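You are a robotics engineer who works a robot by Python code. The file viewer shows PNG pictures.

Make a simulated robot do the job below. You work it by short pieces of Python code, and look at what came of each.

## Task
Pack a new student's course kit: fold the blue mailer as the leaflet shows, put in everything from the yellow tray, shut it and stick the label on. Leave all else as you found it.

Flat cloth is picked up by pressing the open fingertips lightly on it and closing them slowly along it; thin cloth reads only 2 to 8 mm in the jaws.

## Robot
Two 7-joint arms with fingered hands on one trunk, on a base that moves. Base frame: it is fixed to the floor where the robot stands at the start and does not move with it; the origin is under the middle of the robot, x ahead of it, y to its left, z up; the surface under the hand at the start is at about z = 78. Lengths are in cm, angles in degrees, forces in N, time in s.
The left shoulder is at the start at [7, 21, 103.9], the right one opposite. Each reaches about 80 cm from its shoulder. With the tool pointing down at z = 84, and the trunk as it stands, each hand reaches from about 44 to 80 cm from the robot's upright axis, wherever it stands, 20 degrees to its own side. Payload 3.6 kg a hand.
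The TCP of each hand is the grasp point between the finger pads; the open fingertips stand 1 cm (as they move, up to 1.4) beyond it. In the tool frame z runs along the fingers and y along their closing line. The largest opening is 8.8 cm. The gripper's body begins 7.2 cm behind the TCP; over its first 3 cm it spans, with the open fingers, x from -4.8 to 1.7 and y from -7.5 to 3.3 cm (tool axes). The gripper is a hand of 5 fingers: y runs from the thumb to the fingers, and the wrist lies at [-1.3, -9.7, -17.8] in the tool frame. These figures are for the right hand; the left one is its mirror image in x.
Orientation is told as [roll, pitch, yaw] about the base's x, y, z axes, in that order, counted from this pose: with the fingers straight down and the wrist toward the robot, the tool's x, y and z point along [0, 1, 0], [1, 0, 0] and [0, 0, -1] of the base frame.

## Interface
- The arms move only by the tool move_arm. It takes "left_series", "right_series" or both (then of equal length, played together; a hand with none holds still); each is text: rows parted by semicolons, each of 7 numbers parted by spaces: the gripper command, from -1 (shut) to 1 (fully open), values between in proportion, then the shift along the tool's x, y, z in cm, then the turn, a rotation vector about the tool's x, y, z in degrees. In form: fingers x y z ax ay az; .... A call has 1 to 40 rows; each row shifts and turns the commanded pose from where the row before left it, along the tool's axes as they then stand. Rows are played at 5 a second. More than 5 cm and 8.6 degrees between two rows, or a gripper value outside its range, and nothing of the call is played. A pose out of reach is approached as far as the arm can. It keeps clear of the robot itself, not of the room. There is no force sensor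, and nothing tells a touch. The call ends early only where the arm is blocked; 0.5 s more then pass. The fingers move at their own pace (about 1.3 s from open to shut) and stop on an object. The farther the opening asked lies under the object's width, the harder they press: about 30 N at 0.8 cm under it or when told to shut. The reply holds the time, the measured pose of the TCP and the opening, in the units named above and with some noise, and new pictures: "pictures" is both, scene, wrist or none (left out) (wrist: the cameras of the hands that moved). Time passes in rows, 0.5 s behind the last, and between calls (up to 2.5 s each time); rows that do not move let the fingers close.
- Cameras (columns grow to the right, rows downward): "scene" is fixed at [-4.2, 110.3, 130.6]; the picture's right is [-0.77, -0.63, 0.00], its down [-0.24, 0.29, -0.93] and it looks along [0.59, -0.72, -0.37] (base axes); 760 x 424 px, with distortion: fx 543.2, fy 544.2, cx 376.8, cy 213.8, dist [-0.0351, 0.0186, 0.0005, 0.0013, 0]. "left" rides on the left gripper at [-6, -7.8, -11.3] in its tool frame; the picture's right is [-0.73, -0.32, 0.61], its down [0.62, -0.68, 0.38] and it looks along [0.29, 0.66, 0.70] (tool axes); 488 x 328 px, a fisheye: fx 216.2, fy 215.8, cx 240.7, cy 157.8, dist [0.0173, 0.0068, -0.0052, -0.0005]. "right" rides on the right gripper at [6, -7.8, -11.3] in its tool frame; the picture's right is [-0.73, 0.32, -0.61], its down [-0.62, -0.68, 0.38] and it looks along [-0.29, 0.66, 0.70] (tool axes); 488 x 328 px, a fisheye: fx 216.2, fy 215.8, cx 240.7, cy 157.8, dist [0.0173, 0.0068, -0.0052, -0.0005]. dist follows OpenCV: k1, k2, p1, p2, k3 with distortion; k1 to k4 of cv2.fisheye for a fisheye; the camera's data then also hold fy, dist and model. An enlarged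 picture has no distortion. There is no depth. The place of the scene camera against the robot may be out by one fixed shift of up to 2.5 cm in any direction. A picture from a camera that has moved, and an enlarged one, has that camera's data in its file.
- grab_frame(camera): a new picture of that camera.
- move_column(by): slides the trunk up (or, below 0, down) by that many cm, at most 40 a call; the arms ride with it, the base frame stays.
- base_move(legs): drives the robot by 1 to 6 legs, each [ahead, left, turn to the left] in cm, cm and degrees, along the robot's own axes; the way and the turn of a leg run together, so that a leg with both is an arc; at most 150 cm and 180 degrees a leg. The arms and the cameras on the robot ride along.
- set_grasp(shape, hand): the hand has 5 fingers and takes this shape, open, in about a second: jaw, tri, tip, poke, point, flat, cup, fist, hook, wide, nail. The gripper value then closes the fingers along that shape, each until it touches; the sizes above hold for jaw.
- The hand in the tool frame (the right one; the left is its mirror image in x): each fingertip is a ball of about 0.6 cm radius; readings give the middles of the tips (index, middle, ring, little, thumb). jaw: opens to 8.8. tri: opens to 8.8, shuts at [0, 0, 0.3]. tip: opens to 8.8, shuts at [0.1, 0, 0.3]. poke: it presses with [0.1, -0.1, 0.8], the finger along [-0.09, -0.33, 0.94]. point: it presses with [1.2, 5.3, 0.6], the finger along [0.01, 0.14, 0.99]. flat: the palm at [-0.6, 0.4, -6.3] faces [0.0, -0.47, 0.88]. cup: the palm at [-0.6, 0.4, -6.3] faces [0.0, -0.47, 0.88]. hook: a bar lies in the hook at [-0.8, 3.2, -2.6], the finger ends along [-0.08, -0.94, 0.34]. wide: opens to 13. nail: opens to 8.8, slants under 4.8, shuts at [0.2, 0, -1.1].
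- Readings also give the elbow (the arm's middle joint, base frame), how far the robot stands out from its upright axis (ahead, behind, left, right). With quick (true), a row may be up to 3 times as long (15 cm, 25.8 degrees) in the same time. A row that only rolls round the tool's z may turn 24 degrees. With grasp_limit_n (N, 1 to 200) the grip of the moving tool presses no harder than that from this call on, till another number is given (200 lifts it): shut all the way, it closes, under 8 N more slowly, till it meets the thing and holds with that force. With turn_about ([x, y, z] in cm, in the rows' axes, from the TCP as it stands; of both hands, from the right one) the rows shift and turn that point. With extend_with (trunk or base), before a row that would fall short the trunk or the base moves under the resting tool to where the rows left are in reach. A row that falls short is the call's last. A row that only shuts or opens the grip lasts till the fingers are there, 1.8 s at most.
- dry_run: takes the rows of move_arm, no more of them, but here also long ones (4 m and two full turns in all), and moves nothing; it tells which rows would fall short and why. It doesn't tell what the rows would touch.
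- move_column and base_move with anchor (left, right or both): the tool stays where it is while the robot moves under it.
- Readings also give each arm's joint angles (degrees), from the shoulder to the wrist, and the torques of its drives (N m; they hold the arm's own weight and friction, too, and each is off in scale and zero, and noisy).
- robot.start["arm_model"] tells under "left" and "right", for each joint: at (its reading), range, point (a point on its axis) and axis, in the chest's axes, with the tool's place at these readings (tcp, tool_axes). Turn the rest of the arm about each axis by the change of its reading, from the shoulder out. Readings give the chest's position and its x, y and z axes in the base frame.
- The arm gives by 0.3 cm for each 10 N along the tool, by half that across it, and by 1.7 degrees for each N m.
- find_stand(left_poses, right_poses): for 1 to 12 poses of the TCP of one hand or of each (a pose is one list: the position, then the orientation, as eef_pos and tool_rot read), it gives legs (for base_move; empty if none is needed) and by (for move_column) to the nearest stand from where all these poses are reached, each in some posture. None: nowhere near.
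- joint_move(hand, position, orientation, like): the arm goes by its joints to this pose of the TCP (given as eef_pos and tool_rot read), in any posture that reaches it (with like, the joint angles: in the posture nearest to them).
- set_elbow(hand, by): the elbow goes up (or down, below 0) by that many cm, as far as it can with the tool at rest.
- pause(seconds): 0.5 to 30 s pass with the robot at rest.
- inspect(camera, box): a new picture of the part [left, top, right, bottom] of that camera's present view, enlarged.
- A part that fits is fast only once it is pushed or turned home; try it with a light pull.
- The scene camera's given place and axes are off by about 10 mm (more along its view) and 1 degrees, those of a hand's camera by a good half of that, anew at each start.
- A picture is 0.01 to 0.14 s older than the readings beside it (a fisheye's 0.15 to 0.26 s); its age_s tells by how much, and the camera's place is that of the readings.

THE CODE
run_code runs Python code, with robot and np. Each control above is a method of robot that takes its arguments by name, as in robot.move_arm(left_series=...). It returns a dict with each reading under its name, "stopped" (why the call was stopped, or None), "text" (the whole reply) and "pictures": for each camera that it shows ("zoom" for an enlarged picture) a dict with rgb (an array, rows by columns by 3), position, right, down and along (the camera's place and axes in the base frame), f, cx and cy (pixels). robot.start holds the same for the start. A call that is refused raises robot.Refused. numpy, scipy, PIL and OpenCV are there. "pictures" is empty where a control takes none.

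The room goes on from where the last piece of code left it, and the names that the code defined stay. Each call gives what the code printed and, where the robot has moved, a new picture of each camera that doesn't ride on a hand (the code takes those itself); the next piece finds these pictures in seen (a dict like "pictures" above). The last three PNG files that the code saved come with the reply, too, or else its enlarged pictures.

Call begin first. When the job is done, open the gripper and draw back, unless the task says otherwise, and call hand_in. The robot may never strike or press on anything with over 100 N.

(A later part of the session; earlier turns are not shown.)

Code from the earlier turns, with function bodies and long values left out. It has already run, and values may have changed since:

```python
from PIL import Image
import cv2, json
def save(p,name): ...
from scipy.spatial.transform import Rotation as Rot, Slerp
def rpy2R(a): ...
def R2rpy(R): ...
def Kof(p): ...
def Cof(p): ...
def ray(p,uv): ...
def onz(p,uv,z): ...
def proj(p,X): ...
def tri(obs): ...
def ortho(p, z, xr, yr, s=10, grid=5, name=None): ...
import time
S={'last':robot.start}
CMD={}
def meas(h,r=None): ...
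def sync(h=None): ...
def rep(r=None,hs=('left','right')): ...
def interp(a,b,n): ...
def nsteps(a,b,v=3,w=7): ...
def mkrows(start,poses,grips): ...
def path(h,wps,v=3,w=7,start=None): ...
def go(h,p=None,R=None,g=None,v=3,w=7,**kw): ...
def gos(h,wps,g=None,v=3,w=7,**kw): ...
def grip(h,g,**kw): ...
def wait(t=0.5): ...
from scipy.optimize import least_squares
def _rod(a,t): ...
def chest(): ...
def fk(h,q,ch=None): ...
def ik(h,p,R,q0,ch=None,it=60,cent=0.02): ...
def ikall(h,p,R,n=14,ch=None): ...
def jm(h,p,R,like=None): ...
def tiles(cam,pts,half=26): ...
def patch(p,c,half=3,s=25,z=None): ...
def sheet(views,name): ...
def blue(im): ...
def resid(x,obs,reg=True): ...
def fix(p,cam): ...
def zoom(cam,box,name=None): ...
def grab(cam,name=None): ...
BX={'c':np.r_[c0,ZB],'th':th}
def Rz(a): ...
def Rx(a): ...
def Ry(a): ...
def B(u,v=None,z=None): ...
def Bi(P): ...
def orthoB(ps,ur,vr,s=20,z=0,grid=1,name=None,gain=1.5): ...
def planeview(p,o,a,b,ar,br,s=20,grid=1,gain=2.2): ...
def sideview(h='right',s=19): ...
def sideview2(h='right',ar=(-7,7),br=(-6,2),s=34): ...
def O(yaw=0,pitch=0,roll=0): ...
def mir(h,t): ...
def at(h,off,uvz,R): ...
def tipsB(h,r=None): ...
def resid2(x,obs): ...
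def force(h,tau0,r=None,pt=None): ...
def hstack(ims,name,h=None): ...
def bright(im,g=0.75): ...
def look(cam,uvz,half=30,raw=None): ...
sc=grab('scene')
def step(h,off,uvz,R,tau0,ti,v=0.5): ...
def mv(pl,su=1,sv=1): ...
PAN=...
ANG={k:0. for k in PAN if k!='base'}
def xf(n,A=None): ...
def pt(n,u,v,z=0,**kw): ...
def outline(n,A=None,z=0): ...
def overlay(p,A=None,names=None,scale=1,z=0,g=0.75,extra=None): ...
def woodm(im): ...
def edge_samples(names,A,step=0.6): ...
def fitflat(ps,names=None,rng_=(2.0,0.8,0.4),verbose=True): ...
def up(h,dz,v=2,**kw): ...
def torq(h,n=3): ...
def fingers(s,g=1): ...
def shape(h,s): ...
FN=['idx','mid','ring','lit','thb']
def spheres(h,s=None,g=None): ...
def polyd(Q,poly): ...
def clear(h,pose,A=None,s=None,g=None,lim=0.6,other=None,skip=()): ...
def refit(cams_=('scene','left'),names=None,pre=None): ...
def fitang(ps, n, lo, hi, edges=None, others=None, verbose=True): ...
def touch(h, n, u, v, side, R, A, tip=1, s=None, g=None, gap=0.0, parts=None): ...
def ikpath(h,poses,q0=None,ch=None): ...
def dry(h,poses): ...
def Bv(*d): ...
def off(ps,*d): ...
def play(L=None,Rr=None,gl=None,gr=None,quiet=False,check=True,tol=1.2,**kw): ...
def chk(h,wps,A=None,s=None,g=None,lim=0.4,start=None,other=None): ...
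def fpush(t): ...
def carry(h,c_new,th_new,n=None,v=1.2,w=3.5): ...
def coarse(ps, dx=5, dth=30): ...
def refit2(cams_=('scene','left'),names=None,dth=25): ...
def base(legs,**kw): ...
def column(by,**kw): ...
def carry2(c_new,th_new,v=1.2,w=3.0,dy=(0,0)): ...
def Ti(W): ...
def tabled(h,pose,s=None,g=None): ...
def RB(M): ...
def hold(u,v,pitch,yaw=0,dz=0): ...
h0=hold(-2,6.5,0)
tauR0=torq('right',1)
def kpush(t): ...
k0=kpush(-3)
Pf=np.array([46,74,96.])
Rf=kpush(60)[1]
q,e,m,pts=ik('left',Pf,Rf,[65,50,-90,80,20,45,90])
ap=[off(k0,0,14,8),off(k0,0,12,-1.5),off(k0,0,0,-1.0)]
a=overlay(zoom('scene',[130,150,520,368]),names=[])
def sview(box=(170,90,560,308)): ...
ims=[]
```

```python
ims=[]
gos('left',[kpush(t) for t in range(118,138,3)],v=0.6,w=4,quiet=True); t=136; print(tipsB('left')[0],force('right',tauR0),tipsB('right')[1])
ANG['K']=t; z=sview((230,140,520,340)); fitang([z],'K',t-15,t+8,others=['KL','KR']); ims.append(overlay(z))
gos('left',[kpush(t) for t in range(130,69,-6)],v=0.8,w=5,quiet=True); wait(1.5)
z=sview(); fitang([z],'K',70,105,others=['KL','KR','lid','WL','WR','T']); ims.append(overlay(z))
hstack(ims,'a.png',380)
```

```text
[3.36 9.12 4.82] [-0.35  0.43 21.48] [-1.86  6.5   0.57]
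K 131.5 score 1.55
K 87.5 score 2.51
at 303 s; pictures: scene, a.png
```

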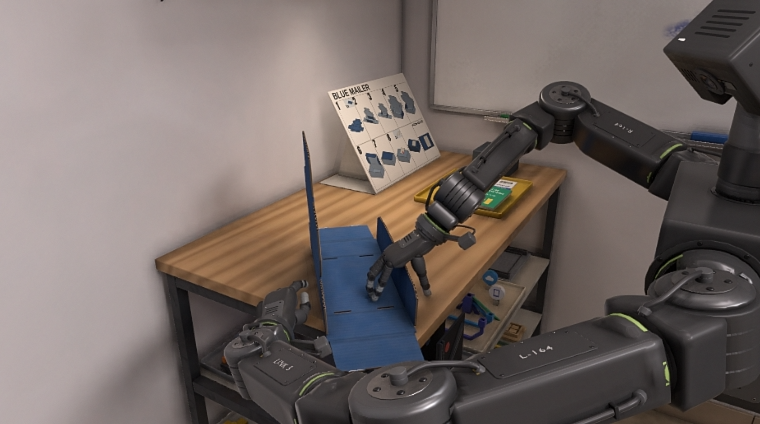

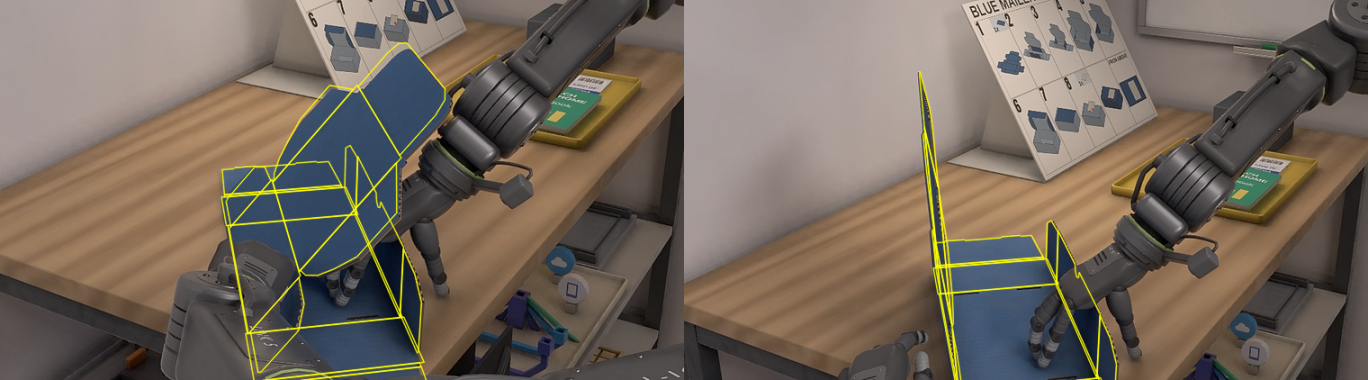

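```python
def clearN(h,poses_p,poses_R,A,s,g,contact=None,cparts=(),other=None,cap=1.5,extra=None):
    P,r,nm=spheres(h,s,g); W=poses_p[:,None,:]+np.einsum('nij,kj->nki',poses_R,P); N,K=W.shape[:2]
    Q=Bi(W.reshape(-1,3)); rr=np.tile(r,N); best=np.full(N*K,cap); cm=np.tile(np.isin(nm,cparts),N)
    for n in PAN:
        R,t=xf(n,A); L=(Q-t)@R; pl=np.array(PAN[n][2]); lo=pl.min(0); hi=pl.max(0); mg=rr+cap
        m=(np.abs(L[:,2]+0.15)<mg+0.15)&(L[:,0]>lo[0]-mg)&(L[:,0]<hi[0]+mg)&(L[:,1]>lo[1]-mg)&(L[:,1]<hi[1]+mg)
        if not m.any(): continue
        d=polyd(L[m],PAN[n][2])-rr[m]
        if contact and n in contact: d=np.where(cm[m],np.where(d>-0.12,cap,d),d)
        best[m]=np.minimum(best[m],d)
    T=Ti(W.reshape(-1,3)); dt=np.linalg.norm(np.maximum(np.c_[-T[:,0],T[:,1],T[:,2]],0),axis=1)+np.minimum(np.maximum(np.maximum(-T[:,0],T[:,1]),T[:,2]),0)-rr
    best=np.minimum(best,dt)
    if extra is not None: best=np.minimum(best,extra(W.reshape(-1,3))-rr)
    if other is not False:
        from scipy.spatial import cKDTree
        oh='left' if h=='right' else 'right'; P2,r2,nm2=spheres(oh); op=other or CMD[oh]; W2=op[0]+P2@op[1].T
        for grp in (r2<1.05,(r2>=1.05)&(r2<2.2),r2>=2.2):
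            d,j=cKDTree(W2[grp]).query(W.reshape(-1,3)); best=np.minimum(best,(d-r2[grp][j]-rr)-0.8)
    return best.reshape(N,K).min(1)
def armok(h,pp,RR_,ch=None):
    cp,cA=ch or chest(); sg=1 if h=='left' else -1
    Sh=cp+cA@[6.8,21*sg,0]; Wc=pp+RR_@mir(h,[-1.3,-9.7,-17.8]); ax=RR_@np.array([0,0.604,0.797])
    D=Wc-Sh; d=np.linalg.norm(D,axis=1); n=D/d[:,None]; L1,L2=30.8,29.6
    a=(L1**2-L2**2+d**2)/(2*d); hh=np.sqrt(np.maximum(L1**2-a**2,0))
    out=np.cross([0,0,1.],n)*sg; out/=np.linalg.norm(out,axis=1)[:,None]; upv=np.cross(n,out)*sg; best=np.full(len(d),-99.)
    for sw in (-40,-20,0,20,40):
        E=Sh+n*a[:,None]+hh[:,None]*(out*np.cos(np.radians(sw))+upv*np.sin(np.radians(sw))); f=(Wc-E)/L2
        b=np.degrees(np.arccos(np.clip((f*ax).sum(1),-1,1))); best=np.maximum(best,np.minimum(76-b,b-12)-abs(sw)*0.1)
    return np.minimum(best,np.minimum(58.5-d,d-29)*3)
def planpush(h,stages,s,g,tip,yaws,pits,rolls,cparts=None,lam=0.004,other=None,cap=1.0,ch=None,extra=None,maxstep=32):
    G=np.array([(y,p,r) for y in yaws for p in pits for r in rolls],float); Rs=np.array([O(*x) for x in G])
    J=fingers(s,g); cparts=cparts or [FN[tip]+'3']; sc_=[];pps=[];cl=[]
    for A,n,u,v,side in stages:
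        Rn,t=xf(n,A); c=B(Rn@np.array([u,v,-0.15+side*0.75])+t); pp=c-Rs@mir(h,J[tip,2])
        ao=armok(h,pp,Rs,ch); k=np.full(len(G),-5.); m=ao>-5
        if m.any(): k[m]=clearN(h,pp[m],Rs[m],A,s,g,[n],cparts,other,cap,extra)
        sc_.append(-np.where(k<0.3,(0.3-k)*4,0)+k+np.minimum(ao,12)*0.03+np.minimum(ao,0)*0.5); pps.append(pp); cl.append((k,ao))
    qs=Rot.from_matrix(Rs).as_quat(); ang=2*np.degrees(np.arccos(np.clip(np.abs(qs@qs.T),0,1))); Tm=lam*ang+0.0002*ang**2+100*(ang>maxstep)
    V=sc_[0]; bp=[]
    for k in range(1,len(stages)):
        M=V[:,None]-Tm; bp.append(M.argmax(0)); V=M.max(0)+sc_[k]
    idx=[V.argmax()]
    for b in bp[::-1]: idx.append(b[idx[-1]])
    idx=idx[::-1]
    print(' '.join(f'{G[i].astype(int)}c{cl[k][0][i]:.1f}a{cl[k][1][i]:.0f}' for k,i in enumerate(idx)))
    return [(pps[k][i],Rs[i]) for k,i in enumerate(idx)]
def densify(h,stages,plan,s,g,tip,k=4):
    J=fingers(s,g); out=[]; As=[]
    for i in range(len(stages)):
        for t in ([0] if i==len(stages)-1 else np.arange(k)/k):
            a=stages[i]; b=stages[min(i+1,len(stages)-1)]; A={n:a[0][n]*(1-t)+b[0][n]*t for n in a[0]}
            R=plan[i][1]@Rot.from_rotvec(t*Rot.from_matrix(plan[i][1].T@plan[min(i+1,len(stages)-1)][1]).as_rotvec()).as_matrix()
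            Rn,tt=xf(a[1],A); c=B(Rn@np.array([a[2]*(1-t)+b[2]*t,a[3]*(1-t)+b[3]*t,-0.15+a[4]*0.75])+tt)
            out.append((c-R@mir(h,J[tip,2]),R)); As.append(A)
    return out,As
gos('left',[off(CMD['left'],1,6,2)],quiet=True)
up('right',2.5)
h0=hold(-2,-1.5,0); gos('right',[off(h0,0,0,1.2)],v=1.5,quiet=True); tauR0=torq('right',1); gos('right',[off(h0,0,0,-1.3)],v=0.6,quiet=True,tol=2); print(force('right',tauR0))
ps=refit(('scene','left'),names=['base','SR','IR','PR'],pre=(0.8,0.4))
t0=time.time()
st=[({**ANG,'KL':a},'KL',11.3,16.0,-1) for a in (-5,20,45,70,95,115,138)]
pl_=planpush('left',st,'point',1,0,range(-120,-19,10),(-55,-40,-25,-10),(-30,-15,0,15,30))
st2=[({**ANG,'KL':88,'FL':a},'FL',-11.6,16.0,-1) for a in (-5,20,45,70,95,115,138)]
pl2=planpush('left',st2,'point',1,0,range(-140,-19,10),(-55,-40,-25,-10,5),(-30,-15,0,15,30))
print(time.time()-t0)
hstack([overlay(ps[0]),overlay(ps[1],scale=1.3)],'a.png')
```

```text
[ 0.24 -0.27 20.24]
fit 47 0.086 [57.78 40.42 78.3 ] 51.33
[-90 -40 -30]c0.4a19 [-90 -40 -30]c0.7a24 [-90 -40 -30]c0.8a29 [-80 -40 -30]c0.7a26 [-60 -40 -30]c0.7a20 [-50 -40 -30]c0.7a16 [-40 -40 -30]c0.6a17
[-130    5   30]c0.1a2 [-130    5   30]c0.3a7 [-130  -25   30]c0.4a18 [-120  -40   30]c0.7a19 [-120  -40   30]c0.8a20 [-100  -40   15]c0.6a18 [-80 -40   0]c0.4a13
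0.687769889831543
at 309 s; pictures: scene, a.png
```

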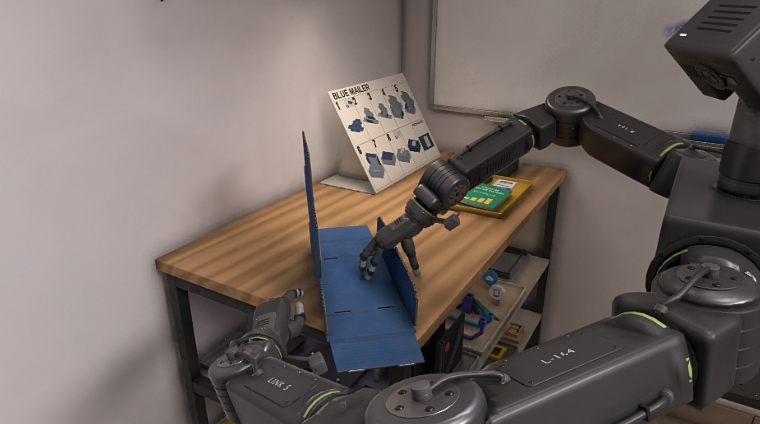

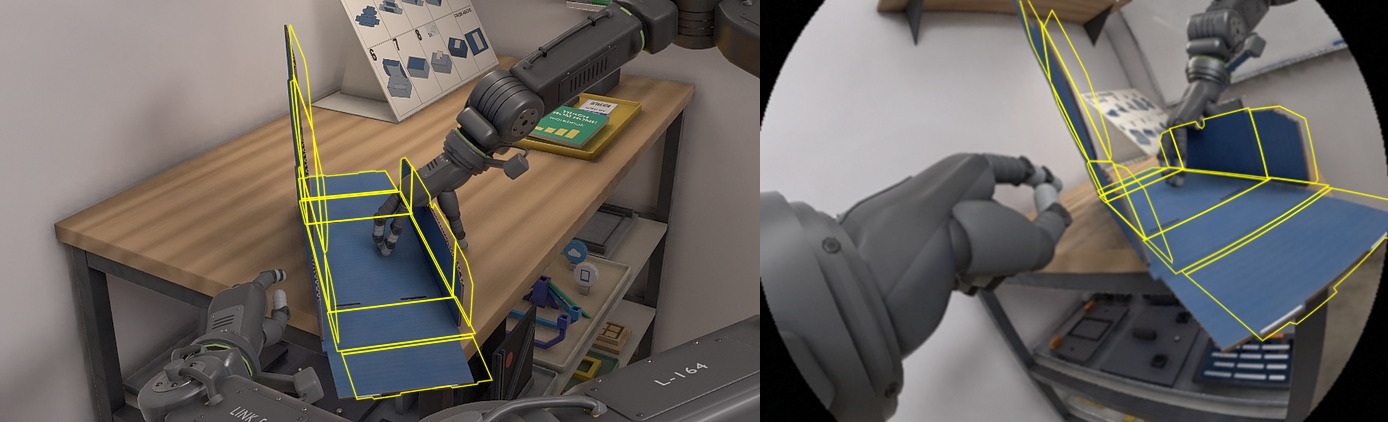

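```python
def bluen(im):
    f=im.astype(np.float32); return np.clip(((f[...,2]-f[...,0])/(f[...,2]+f[...,0]+12)-0.06)/0.16,0,1)
def _free():
    out=[]
    for n in PAN:
        P=np.array(PAN[n][2],float); ar=np.sum(P[:,0]*np.roll(P[:,1],-1)-P[:,1]*np.roll(P[:,0],-1))
        for i in range(len(P)):
            a,b=P[i],P[(i+1)%len(P)]; L=np.linalg.norm(b-a)
            if L<1.5: continue
            d=(b-a)/L; nr=np.array([d[1],-d[0]])*np.sign(ar)
            for t in np.arange(0.35,L-0.25,0.5):
                q=a+d*t; o=np.r_[q+nr*0.06,-0.15][None]
                crease=any(polyd(o,PAN[m][2])[0]<-0.149 for m in PAN if m!=n)
                out.append((n,q,nr,crease))
    for su in (1,-1):
        for sv in (1,-1):
            for t in np.arange(2.55,5.1,0.3): out+= [('base',np.array([su*t,sv*9.92]),np.array([0,sv*1.]),False)]
            out+=[('base',np.array([su*2.3,sv*10.16]),np.array([su*1.,0]),False),('base',np.array([su*5.28,sv*10.16]),np.array([-su*1.,0]),False)]*2
    return out
FREE=_free()
def visible(Q,cam,A,own):
    ok=np.ones(len(Q),bool)
    for n in PAN:
        R,t=xf(n,A); L=(Q-t)@R; c=(cam-t)@R; den=L[:,2]-c[2]; s_=(-0.15-c[2])/np.where(np.abs(den)<1e-9,1e-9,den)
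        X=c+(L-c)*s_[:,None]; m=(s_>0)&((1-s_)*np.linalg.norm(L-c,axis=1)>0.1)&(own!=n)&ok
        if m.any():
            Xm=X[m].copy(); Xm[:,2]=-0.15; hit=polyd(Xm,PAN[n][2])<-0.1; ok[np.where(m)[0][hit]]=False
    return ok
def handmask(Wp,cam):
    ok=np.ones(len(Wp),bool); d=Wp-cam; L=np.linalg.norm(d,axis=1); d=d/L[:,None]
    for h in ('left','right'):
        P,r,nm=spheres(h); p,R=meas(h); C=p+P@R.T; pts=fk(h,S['last'][h+'_joint angles'])[2]
        arm=np.vstack([np.linspace(pts[5],pts[3],7),np.linspace(pts[3],pts[1],7)]); C=np.vstack([C,arm]); r=np.r_[r+0.3,np.full(14,6.5)]
        k=np.linalg.norm(C-cam,axis=1)>r+0.6; C=C[k]; r=r[k]
        t=(C-cam)@d.T; dist=np.sqrt(np.maximum(np.linalg.norm(C-cam,axis=1)[:,None]**2-t**2,0))
        ok&=~((dist<r[:,None])&(t>0)&(t<L[None]+0.5)).any(0)
    return ok
def fit3(ps,free=(),pose=True,rngs=(1.0,0.5,0.3),skip=(),verbose=True,hands=True):
    own=np.array([e[0] for e in FREE]); q2=np.array([e[1] for e in FREE]); n2=np.array([e[2] for e in FREE]); cr=np.array([e[3] for e in FREE])
    bms=[bluen(cv2.GaussianBlur(p['rgb'],(0,0),0.7)) for p in ps]; free=list(free)
    def world(x,zs,dq=0):
        A=dict(ANG); 
        for i,n in enumerate(free): A[n]=ANG[n]+x[3+i]
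        Q=np.zeros((len(own),3))
        for n in PAN:
            m=own==n; R,t=xf(n,A); Q[m]=np.c_[q2[m]+dq*n2[m],zs[m]]@R.T+t
        return Q@Rz(BX['th']+x[2]).T+BX['c']+[x[0],x[1],0]
    x0=np.zeros(3+len(free))
    for rg in rngs:
        rows=[];rhs=[];who=[]
        for p,bm in zip(ps,bms):
            cam=Bi(p['position']); zs=np.zeros(len(own)); fac=np.zeros(len(own))
            for n in PAN:
                R,t=xf(n); c=(cam-t)@R; m=own==n; zs[m]=0 if c[2]>-0.15 else -0.3; fac[m]=np.abs(c[2]+0.15)/np.linalg.norm(np.c_[q2[m],zs[m]]-c,axis=1)
            W=world(x0,zs); uv=proj(p,W); tn=np.c_[-n2[:,1],n2[:,0]]
            o=proj(p,world(x0,zs,0.05))-uv
            Wt=np.zeros_like(W)
            for n in PAN: m=own==n; Wt[m]=np.c_[tn[m],np.zeros(m.sum())]@(Rz(BX['th'])@xf(n)[0]).T
            tg=proj(p,W+0.05*Wt)-uv; tg/=np.linalg.norm(tg,axis=1)[:,None]+1e-9; nn=np.c_[tg[:,1],-tg[:,0]]; nn*=np.sign((nn*o).sum(1))[:,None]
            dist=np.linalg.norm(W-p['position'],axis=1); dirn=(W-p['position'])/dist[:,None]; pe=np.cross(dirn,Wt); pe/=np.linalg.norm(pe,axis=1)[:,None]+1e-9
            ppc=np.abs(((proj(p,W+0.05*pe)-uv)*nn).sum(1))/0.05
            H,Wd=bm.shape; ok=(fac>0.15)&(uv[:,0]>4)&(uv[:,0]<Wd-4)&(uv[:,1]>4)&(uv[:,1]<H-4)&(dirn@p['along']>0.15)&~np.isin(own,list(skip))
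            for n in PAN:   # creases count only where folded
                pass
            ok&=~cr; ok&=visible(Bi(W),cam,ANG,own)
            if hands: ok&=handmask(W,p['position'])
            J=np.stack([((proj(p,world(x0+0.02*np.eye(len(x0))[k],zs))-uv)*nn).sum(1)/0.02 for k in range(len(x0))],1)
            for i in np.where(ok)[0]:
                ts=np.arange(-rg*ppc[i]-2,rg*ppc[i]+2.01,0.5); pts=(uv[i]+ts[:,None]*nn[i]).astype(np.float32)
                b=cv2.remap(bm,pts[:,0:1],pts[:,1:2],cv2.INTER_LINEAR)[:,0]
                js=[j for j in range(4,len(ts)-3) if b[j-1]>=0.55>b[j] and b[max(0,j-5):j].max()>0.8 and b[j:j+5].min()<0.35]
                if not js: continue
                j=min(js,key=lambda j:abs(ts[j])); t=ts[j-1]+0.5*(b[j-1]-0.55)/(b[j-1]-b[j])
                w=min(1,ppc[i]/12); rows.append(J[i]/ppc[i]*w); rhs.append(t/ppc[i]*w); who.append(own[i])
        M=np.array(rows); y=np.array(rhs); pri=np.r_[[0.1,0.1,0.03] if pose else [100,100,100],np.full(len(free),0.006)]
        x=least_squares(lambda x:np.r_[M@x-y,pri*x],x0,loss='cauchy',f_scale=max(0.04,rg*0.15)).x
        BX['c']=BX['c']+[x[0],x[1],0]; BX['th']+=x[2]
        for i,n in enumerate(free): ANG[n]+=x[3+i]
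    if verbose:
        who=np.array(who); print('fit3',len(y),np.median(np.abs(M@x-y)).round(3),BX['c'][:2],round(BX['th'],2),' '.join(f'{n}={ANG[n]:.1f}({(who==n).sum()})' for n in free))
def overlay(p,A=None,names=None,scale=1,z=-0.15,g=0.75,extra=None,hid=True):
    im=bright(p['rgb'],g)
    if scale!=1: im=cv2.resize(im,None,fx=scale,fy=scale,interpolation=cv2.INTER_CUBIC)
    im=np.ascontiguousarray(im); cam=Bi(p['position'])
    for n in (names if names is not None else PAN):
        R,t=xf(n,A); zz=0 if ((cam-t)@R)[2]>-0.15 else -0.3
        P=outline(n,A,zz); P=np.vstack([P,P[:1]])
        Q=np.vstack([np.linspace(P[i],P[i+1],int(np.linalg.norm(P[i+1]-P[i])/0.5)+2) for i in range(len(P)-1)]); W=B(Q)
        ok=(((W-p['position'])@p['along'])>0.5)
        if hid: ok&=visible(Q,cam,A or ANG,np.full(len(Q),n))
        uv=(proj(p,W)+0.5)*scale-0.5
        for (u,v),k in zip(uv,ok):
            if k and abs(u)<5000 and abs(v)<5000: cv2.circle(im,(int(u*16),int(v*16)),14,(255,255,0),-1,cv2.LINE_AA,4)
    if extra is not None:
        for u,v in (proj(p,B(np.array(extra)))+0.5)*scale-0.5: cv2.circle(im,(int(u),int(v)),3,(255,0,0),1)
    return im
def sbox(pad=12):
    uv=proj(sc,B(np.vstack([outline(n) for n in PAN]))); lo=uv.min(0)-pad; hi=uv.max(0)+pad
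    return zoom('scene',[max(0,lo[0]),max(0,lo[1]),min(760,hi[0]),min(424,hi[1])])
def views(cs=('scene','left','right')): return [sbox() if c=='scene' else grab(c) for c in cs]
def show(ps,name='a.png',h=380,**kw): hstack([overlay(p,scale=1.3 if p.get('model')=='fisheye' else 1,**kw) for p in ps],name,h)
BX['c']=np.array([58.37,40.78,78.3]); BX['th']=49.63
ps=views(); fit3(ps,['F','K','lid','SL','FL','KL','FR','KR']); show(ps[:2])
```

```text
fit3 334 0.034 [58.62 41.2 ] 49.62 F=86.7(50) K=87.6(0) lid=0.6(1) SL=1.1(29) FL=-1.5(63) KL=36.6(15) FR=-0.5(20) KR=0.0(0)
at 309 s; pictures: a.png
```

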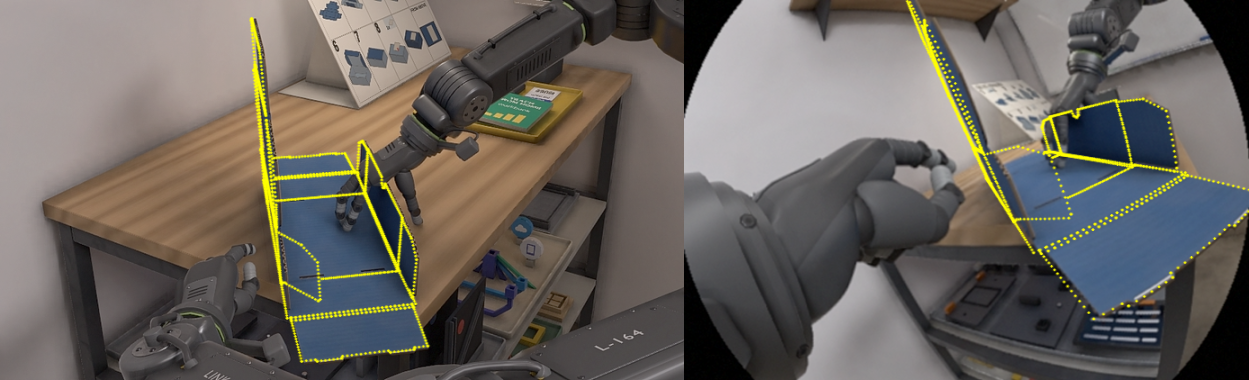

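```python
import inspect as _i
def irls(M,y,pri,fs):
    x=np.zeros(M.shape[1])
    for it in range(15):
        w=1/(1+((M@x-y)/(fs*(3 if it<3 else 1)))**2); x=np.linalg.solve(M.T@(M*w[:,None])+np.diag(pri**2),M.T@(w*y))
    return x
class _LS: pass
def fit3(ps,free=(),pose=True,rngs=(1.0,0.5,0.3),skip=(),verbose=True,hands=True,pa=0.04):
    own=np.array([e[0] for e in FREE]); q2=np.array([e[1] for e in FREE]); n2=np.array([e[2] for e in FREE]); cr=np.array([e[3] for e in FREE])
    bms=[bluen(cv2.GaussianBlur(p['rgb'],(0,0),0.7)) for p in ps]; free=list(free)
    def world(x,zs,dq=0):
        A=dict(ANG); 
        for i,n in enumerate(free): A[n]=ANG[n]+x[3+i]
        Q=np.zeros((len(own),3))
        for n in PAN:
            m=own==n; R,t=xf(n,A); Q[m]=np.c_[q2[m]+dq*n2[m],zs[m]]@R.T+t
        return Q@Rz(BX['th']+x[2]).T+BX['c']+[x[0],x[1],0]
    x0=np.zeros(3+len(free))
    for rg in rngs:
        rows=[];rhs=[];who=[]
        for p,bm in zip(ps,bms):
            cam=Bi(p['position']); zs=np.zeros(len(own)); fac=np.zeros(len(own))
            for n in PAN:
                R,t=xf(n); c=(cam-t)@R; m=own==n; zs[m]=0 if c[2]>-0.15 else -0.3; fac[m]=np.abs(c[2]+0.15)/np.linalg.norm(np.c_[q2[m],zs[m]]-c,axis=1)
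            W=world(x0,zs); uv=proj(p,W); tn=np.c_[-n2[:,1],n2[:,0]]
            o=proj(p,world(x0,zs,0.05))-uv
            Wt=np.zeros_like(W)
            for n in PAN: m=own==n; Wt[m]=np.c_[tn[m],np.zeros(m.sum())]@(Rz(BX['th'])@xf(n)[0]).T
            tg=proj(p,W+0.05*Wt)-uv; tg/=np.linalg.norm(tg,axis=1)[:,None]+1e-9; nn=np.c_[tg[:,1],-tg[:,0]]; nn*=np.sign((nn*o).sum(1))[:,None]
            dist=np.linalg.norm(W-p['position'],axis=1); dirn=(W-p['position'])/dist[:,None]; pe=np.cross(dirn,Wt); pe/=np.linalg.norm(pe,axis=1)[:,None]+1e-9
            ppc=np.abs(((proj(p,W+0.05*pe)-uv)*nn).sum(1))/0.05
            H,Wd=bm.shape; ok=(fac>0.22)&(uv[:,0]>4)&(uv[:,0]<Wd-4)&(uv[:,1]>4)&(uv[:,1]<H-4)&(dirn@p['along']>0.15)&~np.isin(own,list(skip))&(ppc>0.5)
            ok&=~cr; ok&=visible(Bi(W),cam,ANG,own)
            if hands: ok&=handmask(W,p['position'])
            J=np.stack([((proj(p,world(x0+0.02*np.eye(len(x0))[k],zs))-uv)*nn).sum(1)/0.02 for k in range(len(x0))],1)
            for i in np.where(ok)[0]:
                ts=np.arange(-rg*ppc[i]-3,rg*ppc[i]+3.01,0.5); pts=(uv[i]+ts[:,None]*nn[i]).astype(np.float32)
                b=cv2.remap(bm,pts[:,0:1],pts[:,1:2],cv2.INTER_LINEAR)[:,0]
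                js=[j for j in range(4,len(ts)-3) if b[j-1]>=0.55>b[j] and b[max(0,j-5):j].max()>0.8 and b[j:j+5].min()<0.35]
                if not js: continue
                j=min(js,key=lambda j:abs(ts[j])); t=ts[j-1]+0.5*(b[j-1]-0.55)/(b[j-1]-b[j])
                w=min(1,ppc[i]/12); rows.append(J[i]/ppc[i]*w); rhs.append(t/ppc[i]*w); who.append(own[i])
        M=np.array(rows); y=np.array(rhs); pri=np.r_[[0.3,0.3,0.1] if pose else [100,100,100],np.full(len(free),pa)]
        x=irls(M,y,pri,max(0.05,rg*0.2))
        BX['c']=BX['c']+[x[0],x[1],0]; BX['th']+=x[2]
        for i,n in enumerate(free): ANG[n]+=x[3+i]
    if verbose:
        who=np.array(who); print('fit3',len(y),np.median(np.abs(M@x-y)).round(3),BX['c'][:2],round(BX['th'],2),' '.join(f'{n}={ANG[n]:.1f}({(who==n).sum()})' for n in free))
for n in ('KL','FL','FR','KR','lid','SL'): ANG[n]=0
BX['c']=np.array([58.37,40.78,78.3]); BX['th']=49.63
fit3(ps,['F','SL'])
st=[({**ANG,'KL':a},'KL',11.3,15.9,-1) for a in (-8,20,45,70,95,115,135)]
pl_=planpush('left',st,'point',1,0,range(-120,-19,10),(-55,-40,-25,-10),(-30,-15,0,15,30))
tr,As=densify('left',st,pl_,'point',1,0,k=4)
ap=[off(tr[0],1.5,3,0),tr[0]]; chk('left',ap)
print(dry('left',ap+pl_[1:]))
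Image.new('RGB',(8,8)).save('a.png')
```

```text
fit3 342 0.052 [58.52 41.13] 49.76 F=87.6(53) SL=1.5(33)
[-90 -40 -30]c0.4a13 [-90 -40 -30]c0.7a19 [-90 -40 -30]c0.8a24 [-80 -40 -15]c0.7a22 [-60 -40 -15]c0.7a14 [-50 -40 -15]c0.7a12 [-40 -40 -15]c0.7a15
chk left {} other (18.8, 'idx3', 'idx2') z (0.7, 'lit2')
every row is in reach
left fingertips at the last pose, as now bent (base frame): [[55.0, 48.1, 82.4], [47.4, 50.0, 81.8], [46.9, 51.3, 81.8], [46.7, 52.3, 81.8], [51.4, 47.8, 82.5]]
at 309 s; pictures: scene, a.png
```

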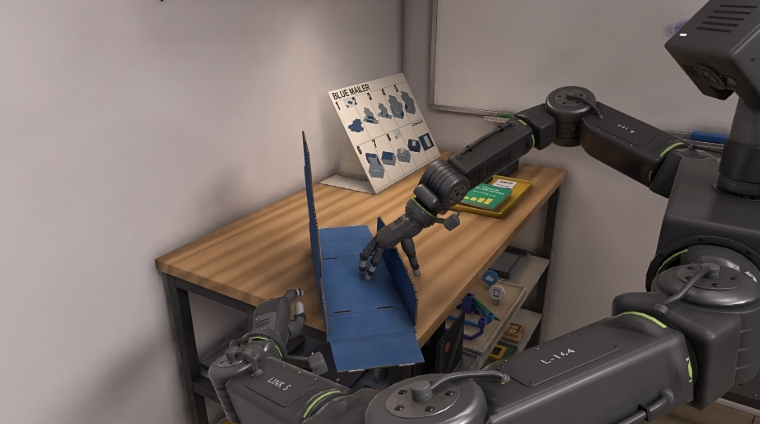

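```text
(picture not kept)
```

```python
def trim(h,tr,v=0.8,w=5): return gos(h,tr,v=v,w=w,quiet=True)
gos('left',ap,v=1.5,quiet=True)
trim('left',tr[:11]); ANG['KL']=As[10]['KL']; ps1=views(('scene','left')); fit3(ps1,['KL','K'])
a=overlay(ps1[1],scale=1.3)
trim('left',tr[11:]); ANG['KL']=130; ps2=views(('scene','left')); fit3(ps2,['KL','K'])
print(tipsB('left')[0])
hstack([a,overlay(ps2[0]),overlay(ps2[1],scale=1.3)],'a.png',340)
```

```text
fit3 247 0.052 [58.48 40.99] 49.23 KL=52.8(22) K=93.7(0)
fit3 188 0.051 [58.53 40.84] 48.76 KL=129.0(0) K=84.7(0)
[3.03 7.39 4.15]
at 318 s; pictures: scene, a.png
```

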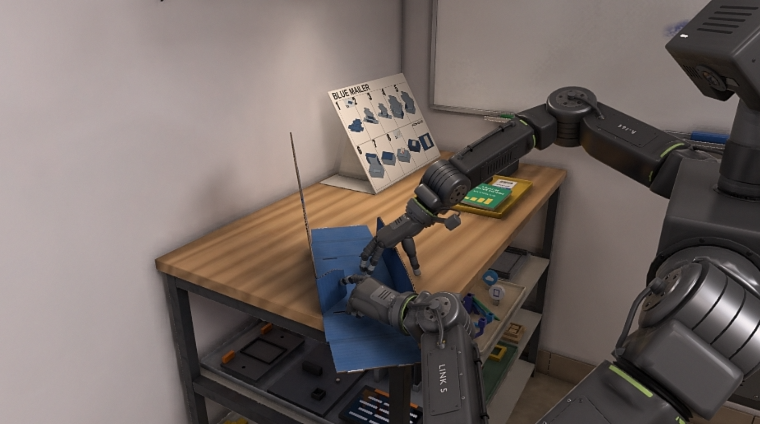

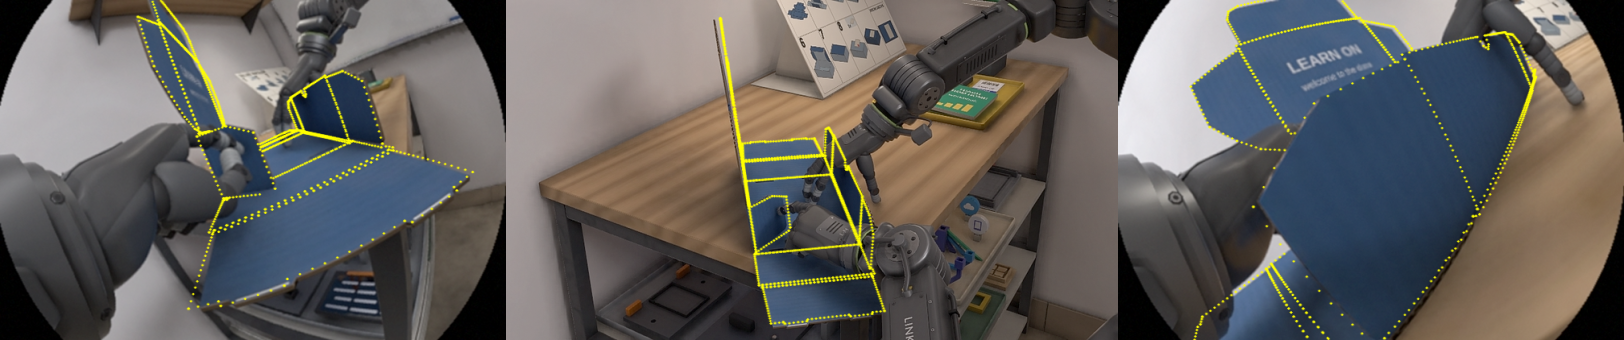

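```python
trim('left',tr[::-1][1:15]); gos('left',[off(CMD['left'],0,5,3)],quiet=True); wait(1)
ANG['KL']=85; ANG['K']=87
ps=views(('scene','left')); fit3(ps,['KL','K','F']); fitang(ps,'KL',65,105); fit3(ps,['KL','K','F']); show(ps)
```

```text
fit3 217 0.042 [58.45 41.04] 49.25 KL=90.8(10) K=83.9(0) F=88.1(24)
KL 91.5 score 1.14
fit3 217 0.042 [58.45 41.04] 49.25 KL=90.8(11) K=83.9(0) F=88.1(24)
at 323 s; pictures: scene, a.png
```

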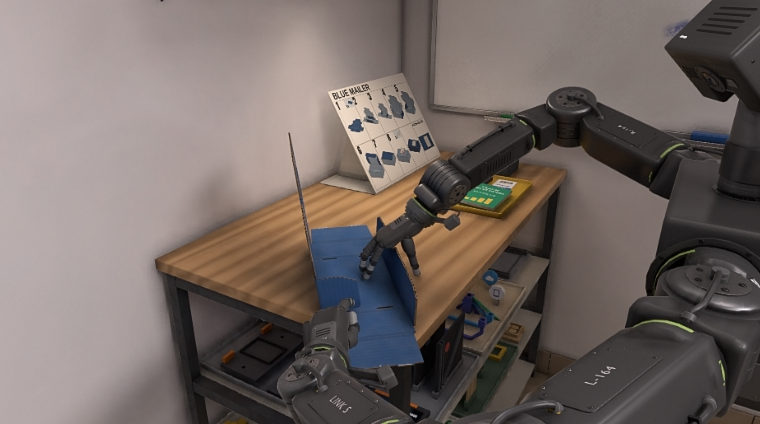

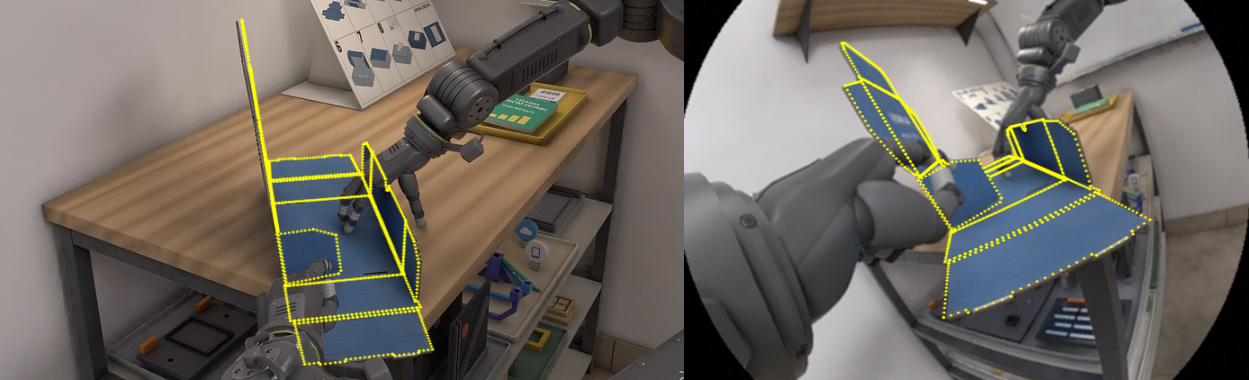

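```python
for s_,g_,tip,uu in (('point',1,0,-11.6),('point',1,0,-12.3),('poke',1,0,-11.8),('nail',-0.2,4,-12.2)):
    st2=[({**ANG,'FL':a},'FL',uu,15.9,-1) for a in (-8,20,45,70,95,115,133)]
    print(s_,uu); pl2=planpush('left',st2,s_,g_,tip,range(-130,11,10),(-55,-40,-25,-10,5),(-30,-15,0,15,30))
Image.new('RGB',(8,8)).save('a.png')
```

```text
point -11.6
[-120    5   30]c0.2a0 [-120    5   30]c0.3a6 [-120  -25   30]c0.4a13 [-100  -40   15]c0.7a15 [-70 -40 -15]c0.7a14 [-60 -40 -30]c0.8a19 [-60 -40 -30]c0.7a20
point -12.3
[-120    5   30]c0.2a0 [-120    5   30]c0.3a6 [-120  -25   30]c0.4a13 [-100  -40   15]c0.7a14 [-70 -40 -15]c0.7a13 [-60 -40 -30]c0.8a18 [-60 -40 -30]c0.7a19
poke -11.8
[-120    5   30]c0.8a3 [-130  -10   30]c0.6a9 [-120  -40   30]c0.6a12 [-120  -55   30]c0.8a21 [-110  -55   15]c0.7a25 [-110  -55   15]c0.5a25 [-110  -55   15]c0.5a26
nail -12.2
[-40   5   0]c0.9a17 [-50   5   0]c1.0a21 [-60 -10   0]c1.0a15 [-70 -25   0]c0.9a15 [-80 -40   0]c1.0a20 [-90 -40   0]c1.0a19 [-90 -40   0]c1.0a18
at 323 s; pictures: a.png
```

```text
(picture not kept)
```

```python
gos('left',[off(CMD['left'],-2,8,6)],quiet=True)
shape('left','nail'); grip('left',-0.2,quiet=True)
st2=[({**ANG,'FL':a},'FL',-11.9,15.9,-1) for a in (-8,20,45,70,95,115,133)]
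pl2=planpush('left',st2,'nail',-0.2,4,range(-130,11,10),(-55,-40,-25,-10,5),(-30,-15,0,15,30))
tr,As=densify('left',st2,pl2,'nail',-0.2,4,k=4)
ap=[off(tr[0],-1.5,2,8),off(tr[0],-1,1,0),tr[0]]; chk('left',ap); rep()
print(dry('left',ap+pl2[1:]))
for m,q,el in ikall('left',*ap[0],n=6)[:3]: print('   ',round(m),q.round(),el.round(),[(round(e,1),round(m_)) for e,m_,_ in ikpath('left',ap+pl2[1:],q)])
Image.new('RGB',(8,8)).save('a.png')
```

```text
[-30   5   0]c1.0a12 [-40   5   0]c1.0a20 [-60 -10   0]c0.9a15 [-70 -25   0]c0.8a15 [-70 -55   0]c1.0a16 [-90 -55  15]c1.0a22 [-100  -55   15]c1.0a25
chk left {'FL': (-0.4, 'mid2', 0.93)} other (4.4, 'cam', 'cam') z (3.7, 'idx3')
L [36.16 62.68 87.61] [-22.4 -40.1 -35.1] w 3.75 err [-0.17 -0.05 -0.12] [-0.1 -0.3  0.2] q [ 101   94 -112  117  -10   37  106]
R [54.32 35.25 79.09] [-0.6 -2.5 49.7] w 8.67 err [0.02 0.19 1.19] [ 1.5 -2.1  0.1] q [ 108   31 -120   97   82  -32   32]
left hand would fall short: row 2, 3, 4, 8, 9 (row 2: joint 2, 6 at its end (1 is at the shoulder); short by 6.1 cm and 0.0 degrees; another posture of the arm reaches the last pose; with extend_with the robot looks for a place from which the rows are in reach)
left fingertips at the last pose, as now bent (base frame): [[52.9, 41.4, 86.7], [50.4, 44.6, 86.4], [50.6, 46.1, 86.7], [50.8, 47.1, 87.0], [51.0, 43.7, 82.9]]
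    0 [-57. 147.  72. 123.  82. -81. 100.] [ 22.  71. 114.] [(np.float64(0.0), 0), (np.float64(0.9), 0), (np.float64(1.2), 0), (np.float64(0.0), 0), (np.float64(0.0), 3), (np.float64(0.0), 6), (np.float64(0.1), 0), (np.float64(0.6), 0), (np.float64(1.1), 0)]
    0 [-57. 147.  72. 123.  82. -81. 100.] [ 22.  71. 114.] [(np.float64(0.0), 0), (np.float64(0.9), 0), (np.float64(1.2), 0), (np.float64(0.0), 0), (np.float64(0.0), 3), (np.float64(0.0), 6), (np.float64(0.1), 0), (np.float64(0.6), 0), (np.float64(1.1), 0)]
at 327 s; pictures: scene, a.png
```

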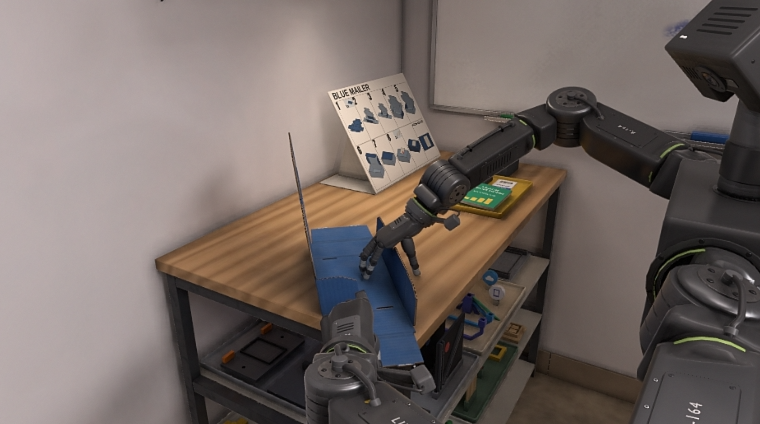

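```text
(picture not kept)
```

```python
up('right',3,tol=2); sync('right')
up('left',4)
base([[-7,0,0]],anchor='right'); column(8,anchor='right'); rep()
def press(h,pose,depth=1.3,v=1.5):
    gos(h,[off(pose,0,0,1.2)],v=v,quiet=True); t0_=torq(h,1); gos(h,[off(pose,0,0,-depth)],v=0.6,quiet=True,tol=2.5); print('press',h,force(h,t0_)); return t0_
tauR0=press('right',hold(-2,-1.5,0))
ps=views(('scene','left')); fit3(ps,['KL','K','F'])
st2=[({**ANG,'FL':a},'FL',-12.2,15.9,-1) for a in (-8,20,45,70,95,115,133)]
pl2=planpush('left',st2,'nail',-0.2,4,range(-100,11,10),(-40,-25,-10,5),(-15,0,15))
tr,As=densify('left',st2,pl2,'nail',-0.2,4,k=4)
ap=[off(tr[0],-0.7,0,6),off(tr[0],-0.5,0,0),tr[0]]; chk('left',ap)
print(dry('left',ap+pl2[1:]))
for m,q,el in ikall('left',*ap[0],n=6)[:3]: print('   ',round(m),q.round(),el.round(),[(round(e,1),round(m_)) for e,m_,_ in ikpath('left',ap+pl2[1:],q)])
Image.new('RGB',(8,8)).save('a.png')
```

```text
base [-10.18, 30.69, 8.0] [-9.71, 31.07, 99.49] None
chest [-9.62, 31.09, 107.41]
L [29.1  61.67 99.69] [-22.6 -40.  -34.9] w 3.78 err [0. 0. 0.] [0. 0. 0.] q [ 101   95 -104  119  -17   38  118]
R [53.97 35.16 80.68] [-0.2 -0.1 49.9] w 8.62 err [0. 0. 0.] [0. 0. 0.] q [  95   22 -115   72   96  -32    9]
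press right [ 0.43  0.79 14.83]
fit3 192 0.035 [58.41 41.13] 49.1 KL=89.9(4) K=80.0(0) F=88.1(0)
[-40 -10 -15]c0.9a26 [-40 -10 -15]c1.0a30 [-50 -25 -15]c1.0a27 [-60 -40   0]c1.0a29 [-80 -40  15]c1.0a26 [-90 -40  15]c1.0a17 [-90 -40  15]c1.0a17
chk left {'FL': (-0.1, 'mid2', 0.96)} other (9.4, 'idx3', 'cam') z (4.5, 'thb2')
left hand would fall short: row 2, 3, 4, 5, 6, 7, 8, 9 (row 2: joint 1, 2 at its end (1 is at the shoulder); short by 5.1 cm and 0.0 degrees; another posture of the arm reaches the last pose; with extend_with the robot looks for a place from which the rows are in reach)
left fingertips at the last pose, as now bent (base frame): [[53.8, 41.5, 86.3], [50.8, 44.1, 86.9], [50.9, 45.6, 87.5], [51.0, 46.6, 88.0], [50.9, 44.0, 83.3]]
    14 [ 84.  42. -91. 117.  38. -67.  92.] [ 16.  74. 105.] [(np.float64(0.0), 16), (np.float64(0.0), 19), (np.float64(0.0), 20), (np.float64(0.0), 23), (np.float64(0.0), 36), (np.float64(0.0), 37), (np.float64(0.0), 44), (np.float64(0.0), 51), (np.float64(0.0), 53)]
    14 [ 84.  42. -91. 117.  38. -67.  91.] [ 16.  74. 105.] [(np.float64(0.0), 16), (np.float64(0.0), 19), (np.float64(0.0), 20), (np.float64(0.0), 23), (np.float64(0.0), 36), (np.float64(0.0), 37), (np.float64(0.0), 44), (np.float64(0.0), 51), (np.float64(0.0), 53)]
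    13 [ 80.  42. -87. 117.  37. -68.  89.] [ 16.  74. 104.] [(np.float64(0.0), 15), (np.float64(0.0), 19), (np.float64(0.0), 19), (np.float64(0.0), 23), (np.float64(0.0), 36), (np.float64(0.0), 37), (np.float64(0.0), 44), (np.float64(0.0), 51), (np.float64(0.0), 53)]
at 338 s; pictures: scene, a.png
```

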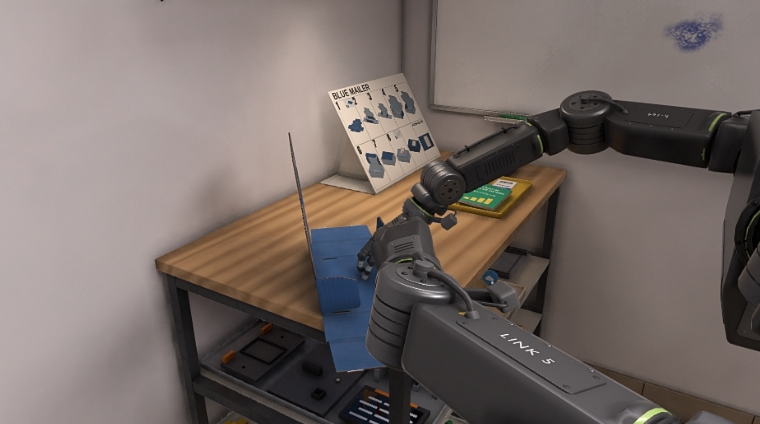

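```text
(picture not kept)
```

```python
ANG['K']=83.9
st2=[({**ANG,'FL':a},'FL',-12.3,15.9,-1) for a in (-4,20,45,70,95,115,130)]
pl2=planpush('left',st2,'nail',-0.2,4,range(-100,11,10),(-40,-25,-10,5),(-15,0,15))
tr,As=densify('left',st2,pl2,'nail',-0.2,4,k=4)
hi=off(tr[0],-3,6,13)
jm('left',hi[0],hi[1],[84,42,-91,117,38,-67,92])
ap=[off(tr[0],-0.3,0,5),tr[0]]; chk('left',ap)
gos('left',ap,v=1.5,quiet=True)
trim('left',tr[:11]); ANG['FL']=As[10]['FL']; ps1=views(('scene','right')); fit3(ps1,['FL','F'])
a=overlay(ps1[1],scale=1.3)
trim('left',tr[11:]); ANG['FL']=128; ps2=views(('scene','right','left')); fit3(ps2,['FL','F'])
print(tipsB('left')[4])
trim('left',tr[::-1][1:14]); gos('left',[off(CMD['left'],0,2,2),off(CMD['left'],0,8,8)],quiet=True); wait(1)
ANG['FL']=88; ps=views(('scene','left','right')); fit3(ps,['FL','F','KL'])
hstack([a,overlay(ps2[1],scale=1.3),overlay(ps[1],scale=1.3)],'a.png',340)
```

```text
[-40 -10 -15]c1.0a26 [-50 -25 -15]c1.0a26 [-50 -25 -15]c1.0a27 [-70 -25   0]c1.0a28 [-80 -25   0]c1.0a24 [-80 -25   0]c1.0a24 [-80 -25   0]c1.0a23
L [36.72 46.86 95.49] [-15. -10.   9.] w 3.78 err [-0.23 -0.14 -0.02] [ 0.   0.  -0.1] q [ 98  51 -93 132  49 -71  94]
chk left {'FL': (0.4, 'thb3', 1.0)} other (9.5, 'cam', 'cam') z (4.6, 'thb2')
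fit3 219 0.033 [58.68 41.43] 49.2 FL=51.1(9) F=93.4(18)
fit3 368 0.088 [58.75 41.17] 49.05 FL=132.2(7) F=100.8(13)
[-3.1   7.99  5.11]
fit3 432 0.066 [58.61 41.29] 49.02 FL=91.3(0) F=109.4(12) KL=91.8(22)
at 356 s; pictures: scene, a.png
```

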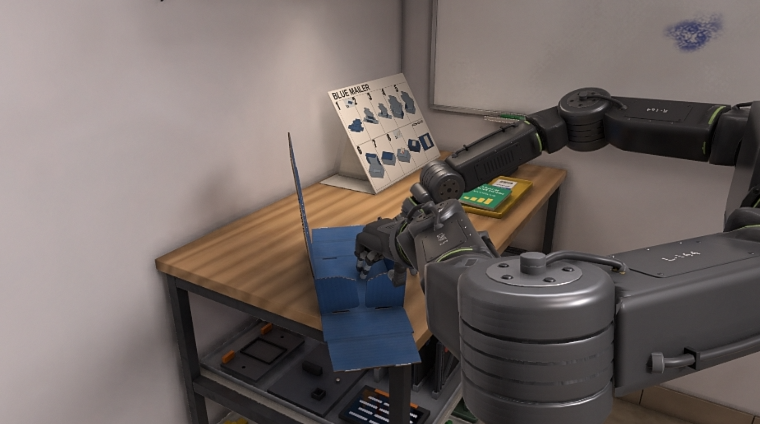

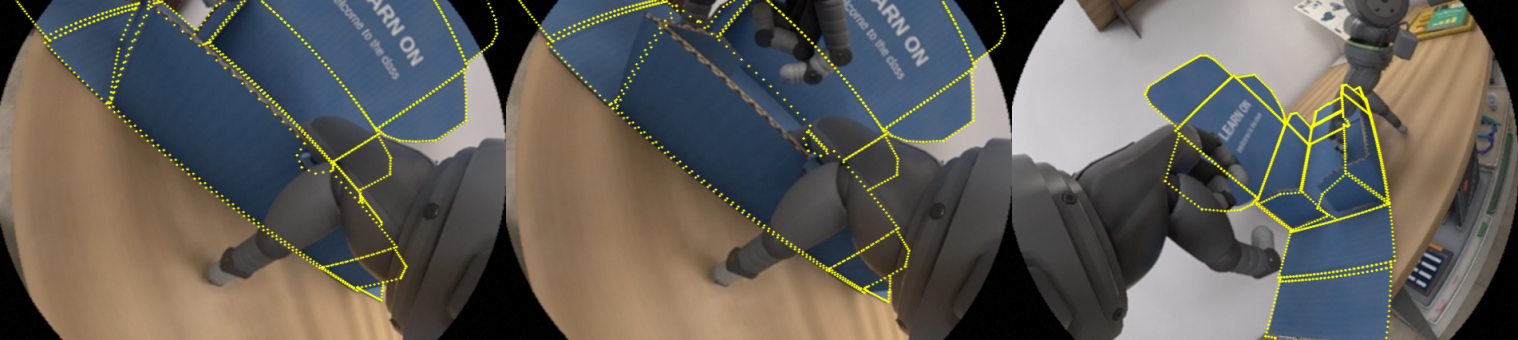

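```python
ANG['F']=86; ANG['FL']=88
zl=look('left',[-2,8,4],55)
ps=[sbox(),zl,grab('right')]
fitang(ps,'F',72,100,others=['FL','FR']); fitang(ps,'FL',65,110); fitang(ps,'K',72,100,others=['lid','T','WL','WR','KL','KR']); fitang(ps,'KL',65,110)
fit3(ps,['F','FL','KL','K'],rngs=(0.4,0.25))
hstack([overlay(ps[0]),overlay(zl),bright(zl['rgb'])],'a.png',420)
```

```text
F 85.5 score 1.23
FL 93.5 score 1.49
K 83.0 score 2.41
KL 92.0 score 1.56
fit3 356 0.07 [58.7  41.04] 48.68 F=85.2(18) FL=91.0(43) KL=91.3(35) K=81.2(0)
at 356 s; pictures: a.png
```

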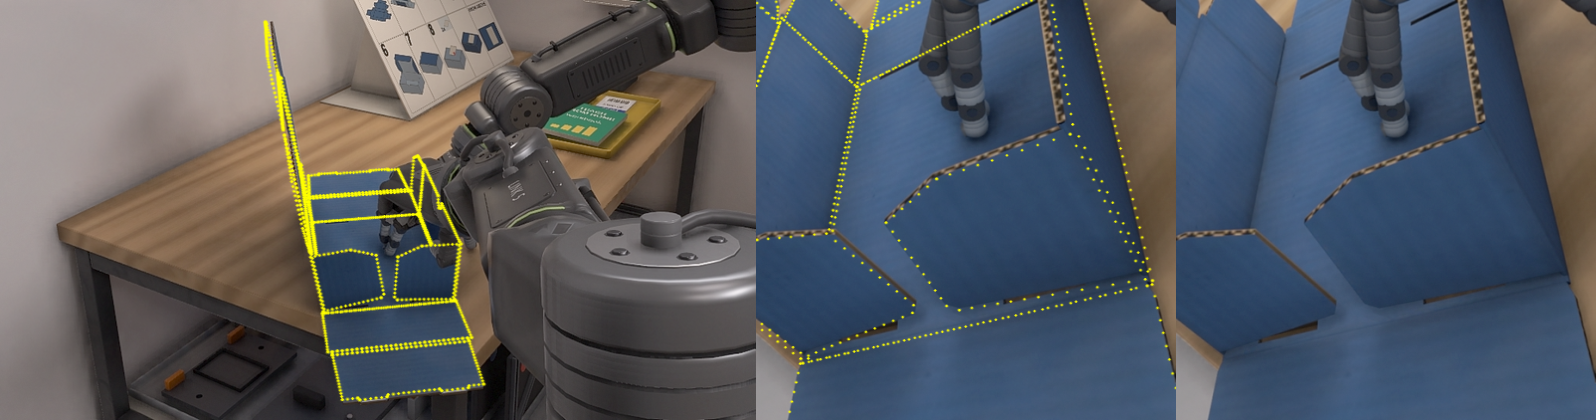

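```python
ANG['K']=83
up('right',3,tol=2); up('right',9)
shape('right','tip'); shape('left','tip')
play(L=[CMD['left']],Rr=[CMD['right']],gl=-0.3,gr=-0.3,quiet=True)
ps=views(); fit3(ps,[],rngs=(0.5,0.3))
def wallpinch(vl=7.5,vr=-9,yl=-20,yr=15,z=6.0,lim=8):
    uw=pt('F',-7.15-z+0.2,0,-0.15)[0]
    pR=(B(uw,vr,z),O(yr)); pL=(B(uw,vl,z),O(yl))
    play(L=path('left',[off(pL,0,0,6)]),Rr=path('right',[off(pR,0,0,6)]),quiet=True)
    chk('right',[pR]); chk('left',[pL])
    play(L=path('left',[pL],v=1.5),Rr=path('right',[pR],v=1.5),quiet=True)
    r=play(L=[pL],Rr=[pR],gl=-1,gr=-1,grasp_limit_n=lim,quiet=True); r=wait(0.5)
    print(r['left_gripper_width'],r['right_gripper_width'],tipsB('left')[[0,4]],tipsB('right')[[0,4]])
def unpinch():
    play(L=[CMD['left']],Rr=[CMD['right']],gl=-0.3,gr=-0.3,quiet=True,grasp_limit_n=200)
    play(L=path('left',[off(CMD['left'],0,0,8)]),Rr=path('right',[off(CMD['right'],0,0,8)]),quiet=True)
wallpinch()
carry2([53.3,33.4],-20,dy=(5,10))
unpinch()
ps=views(); coarse(ps[:2],dth=4); fit3(ps,[]); show(ps[:2])
```

```text
fit3 600 0.074 [58.78 41.17] 49.0 
chk right {} other (5.9, 'cam', 'cam') z (5.4, 'idx3')
chk left {} other (5.9, 'cam', 'cam') z (5.4, 'idx3')
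0.0 0.03 [[-7.51  7.21  5.72]
 [-8.48  7.69  5.85]] [[-7.44 -8.86  5.9 ]
 [-8.55 -9.21  5.89]]
L [48.72 43.14 84.32] [  0.   -0.1 -34.8] w 0.0 err [0.03 0.08 0.02] [-0.1 -0.1  0.2] q [ 102   26 -118   87   88  -32   22]
R [43.17 27.5  84.54] [0.1 0.1 4.9] w 0.03 err [ 0.12 -0.05  0.24] [ 0.1  0.1 -0.1] q [ 102   37 -115  116   51  -68   94]
fit3 834 0.068 [53.09 33.47] -19.51
at 379 s; pictures: scene, a.png
```

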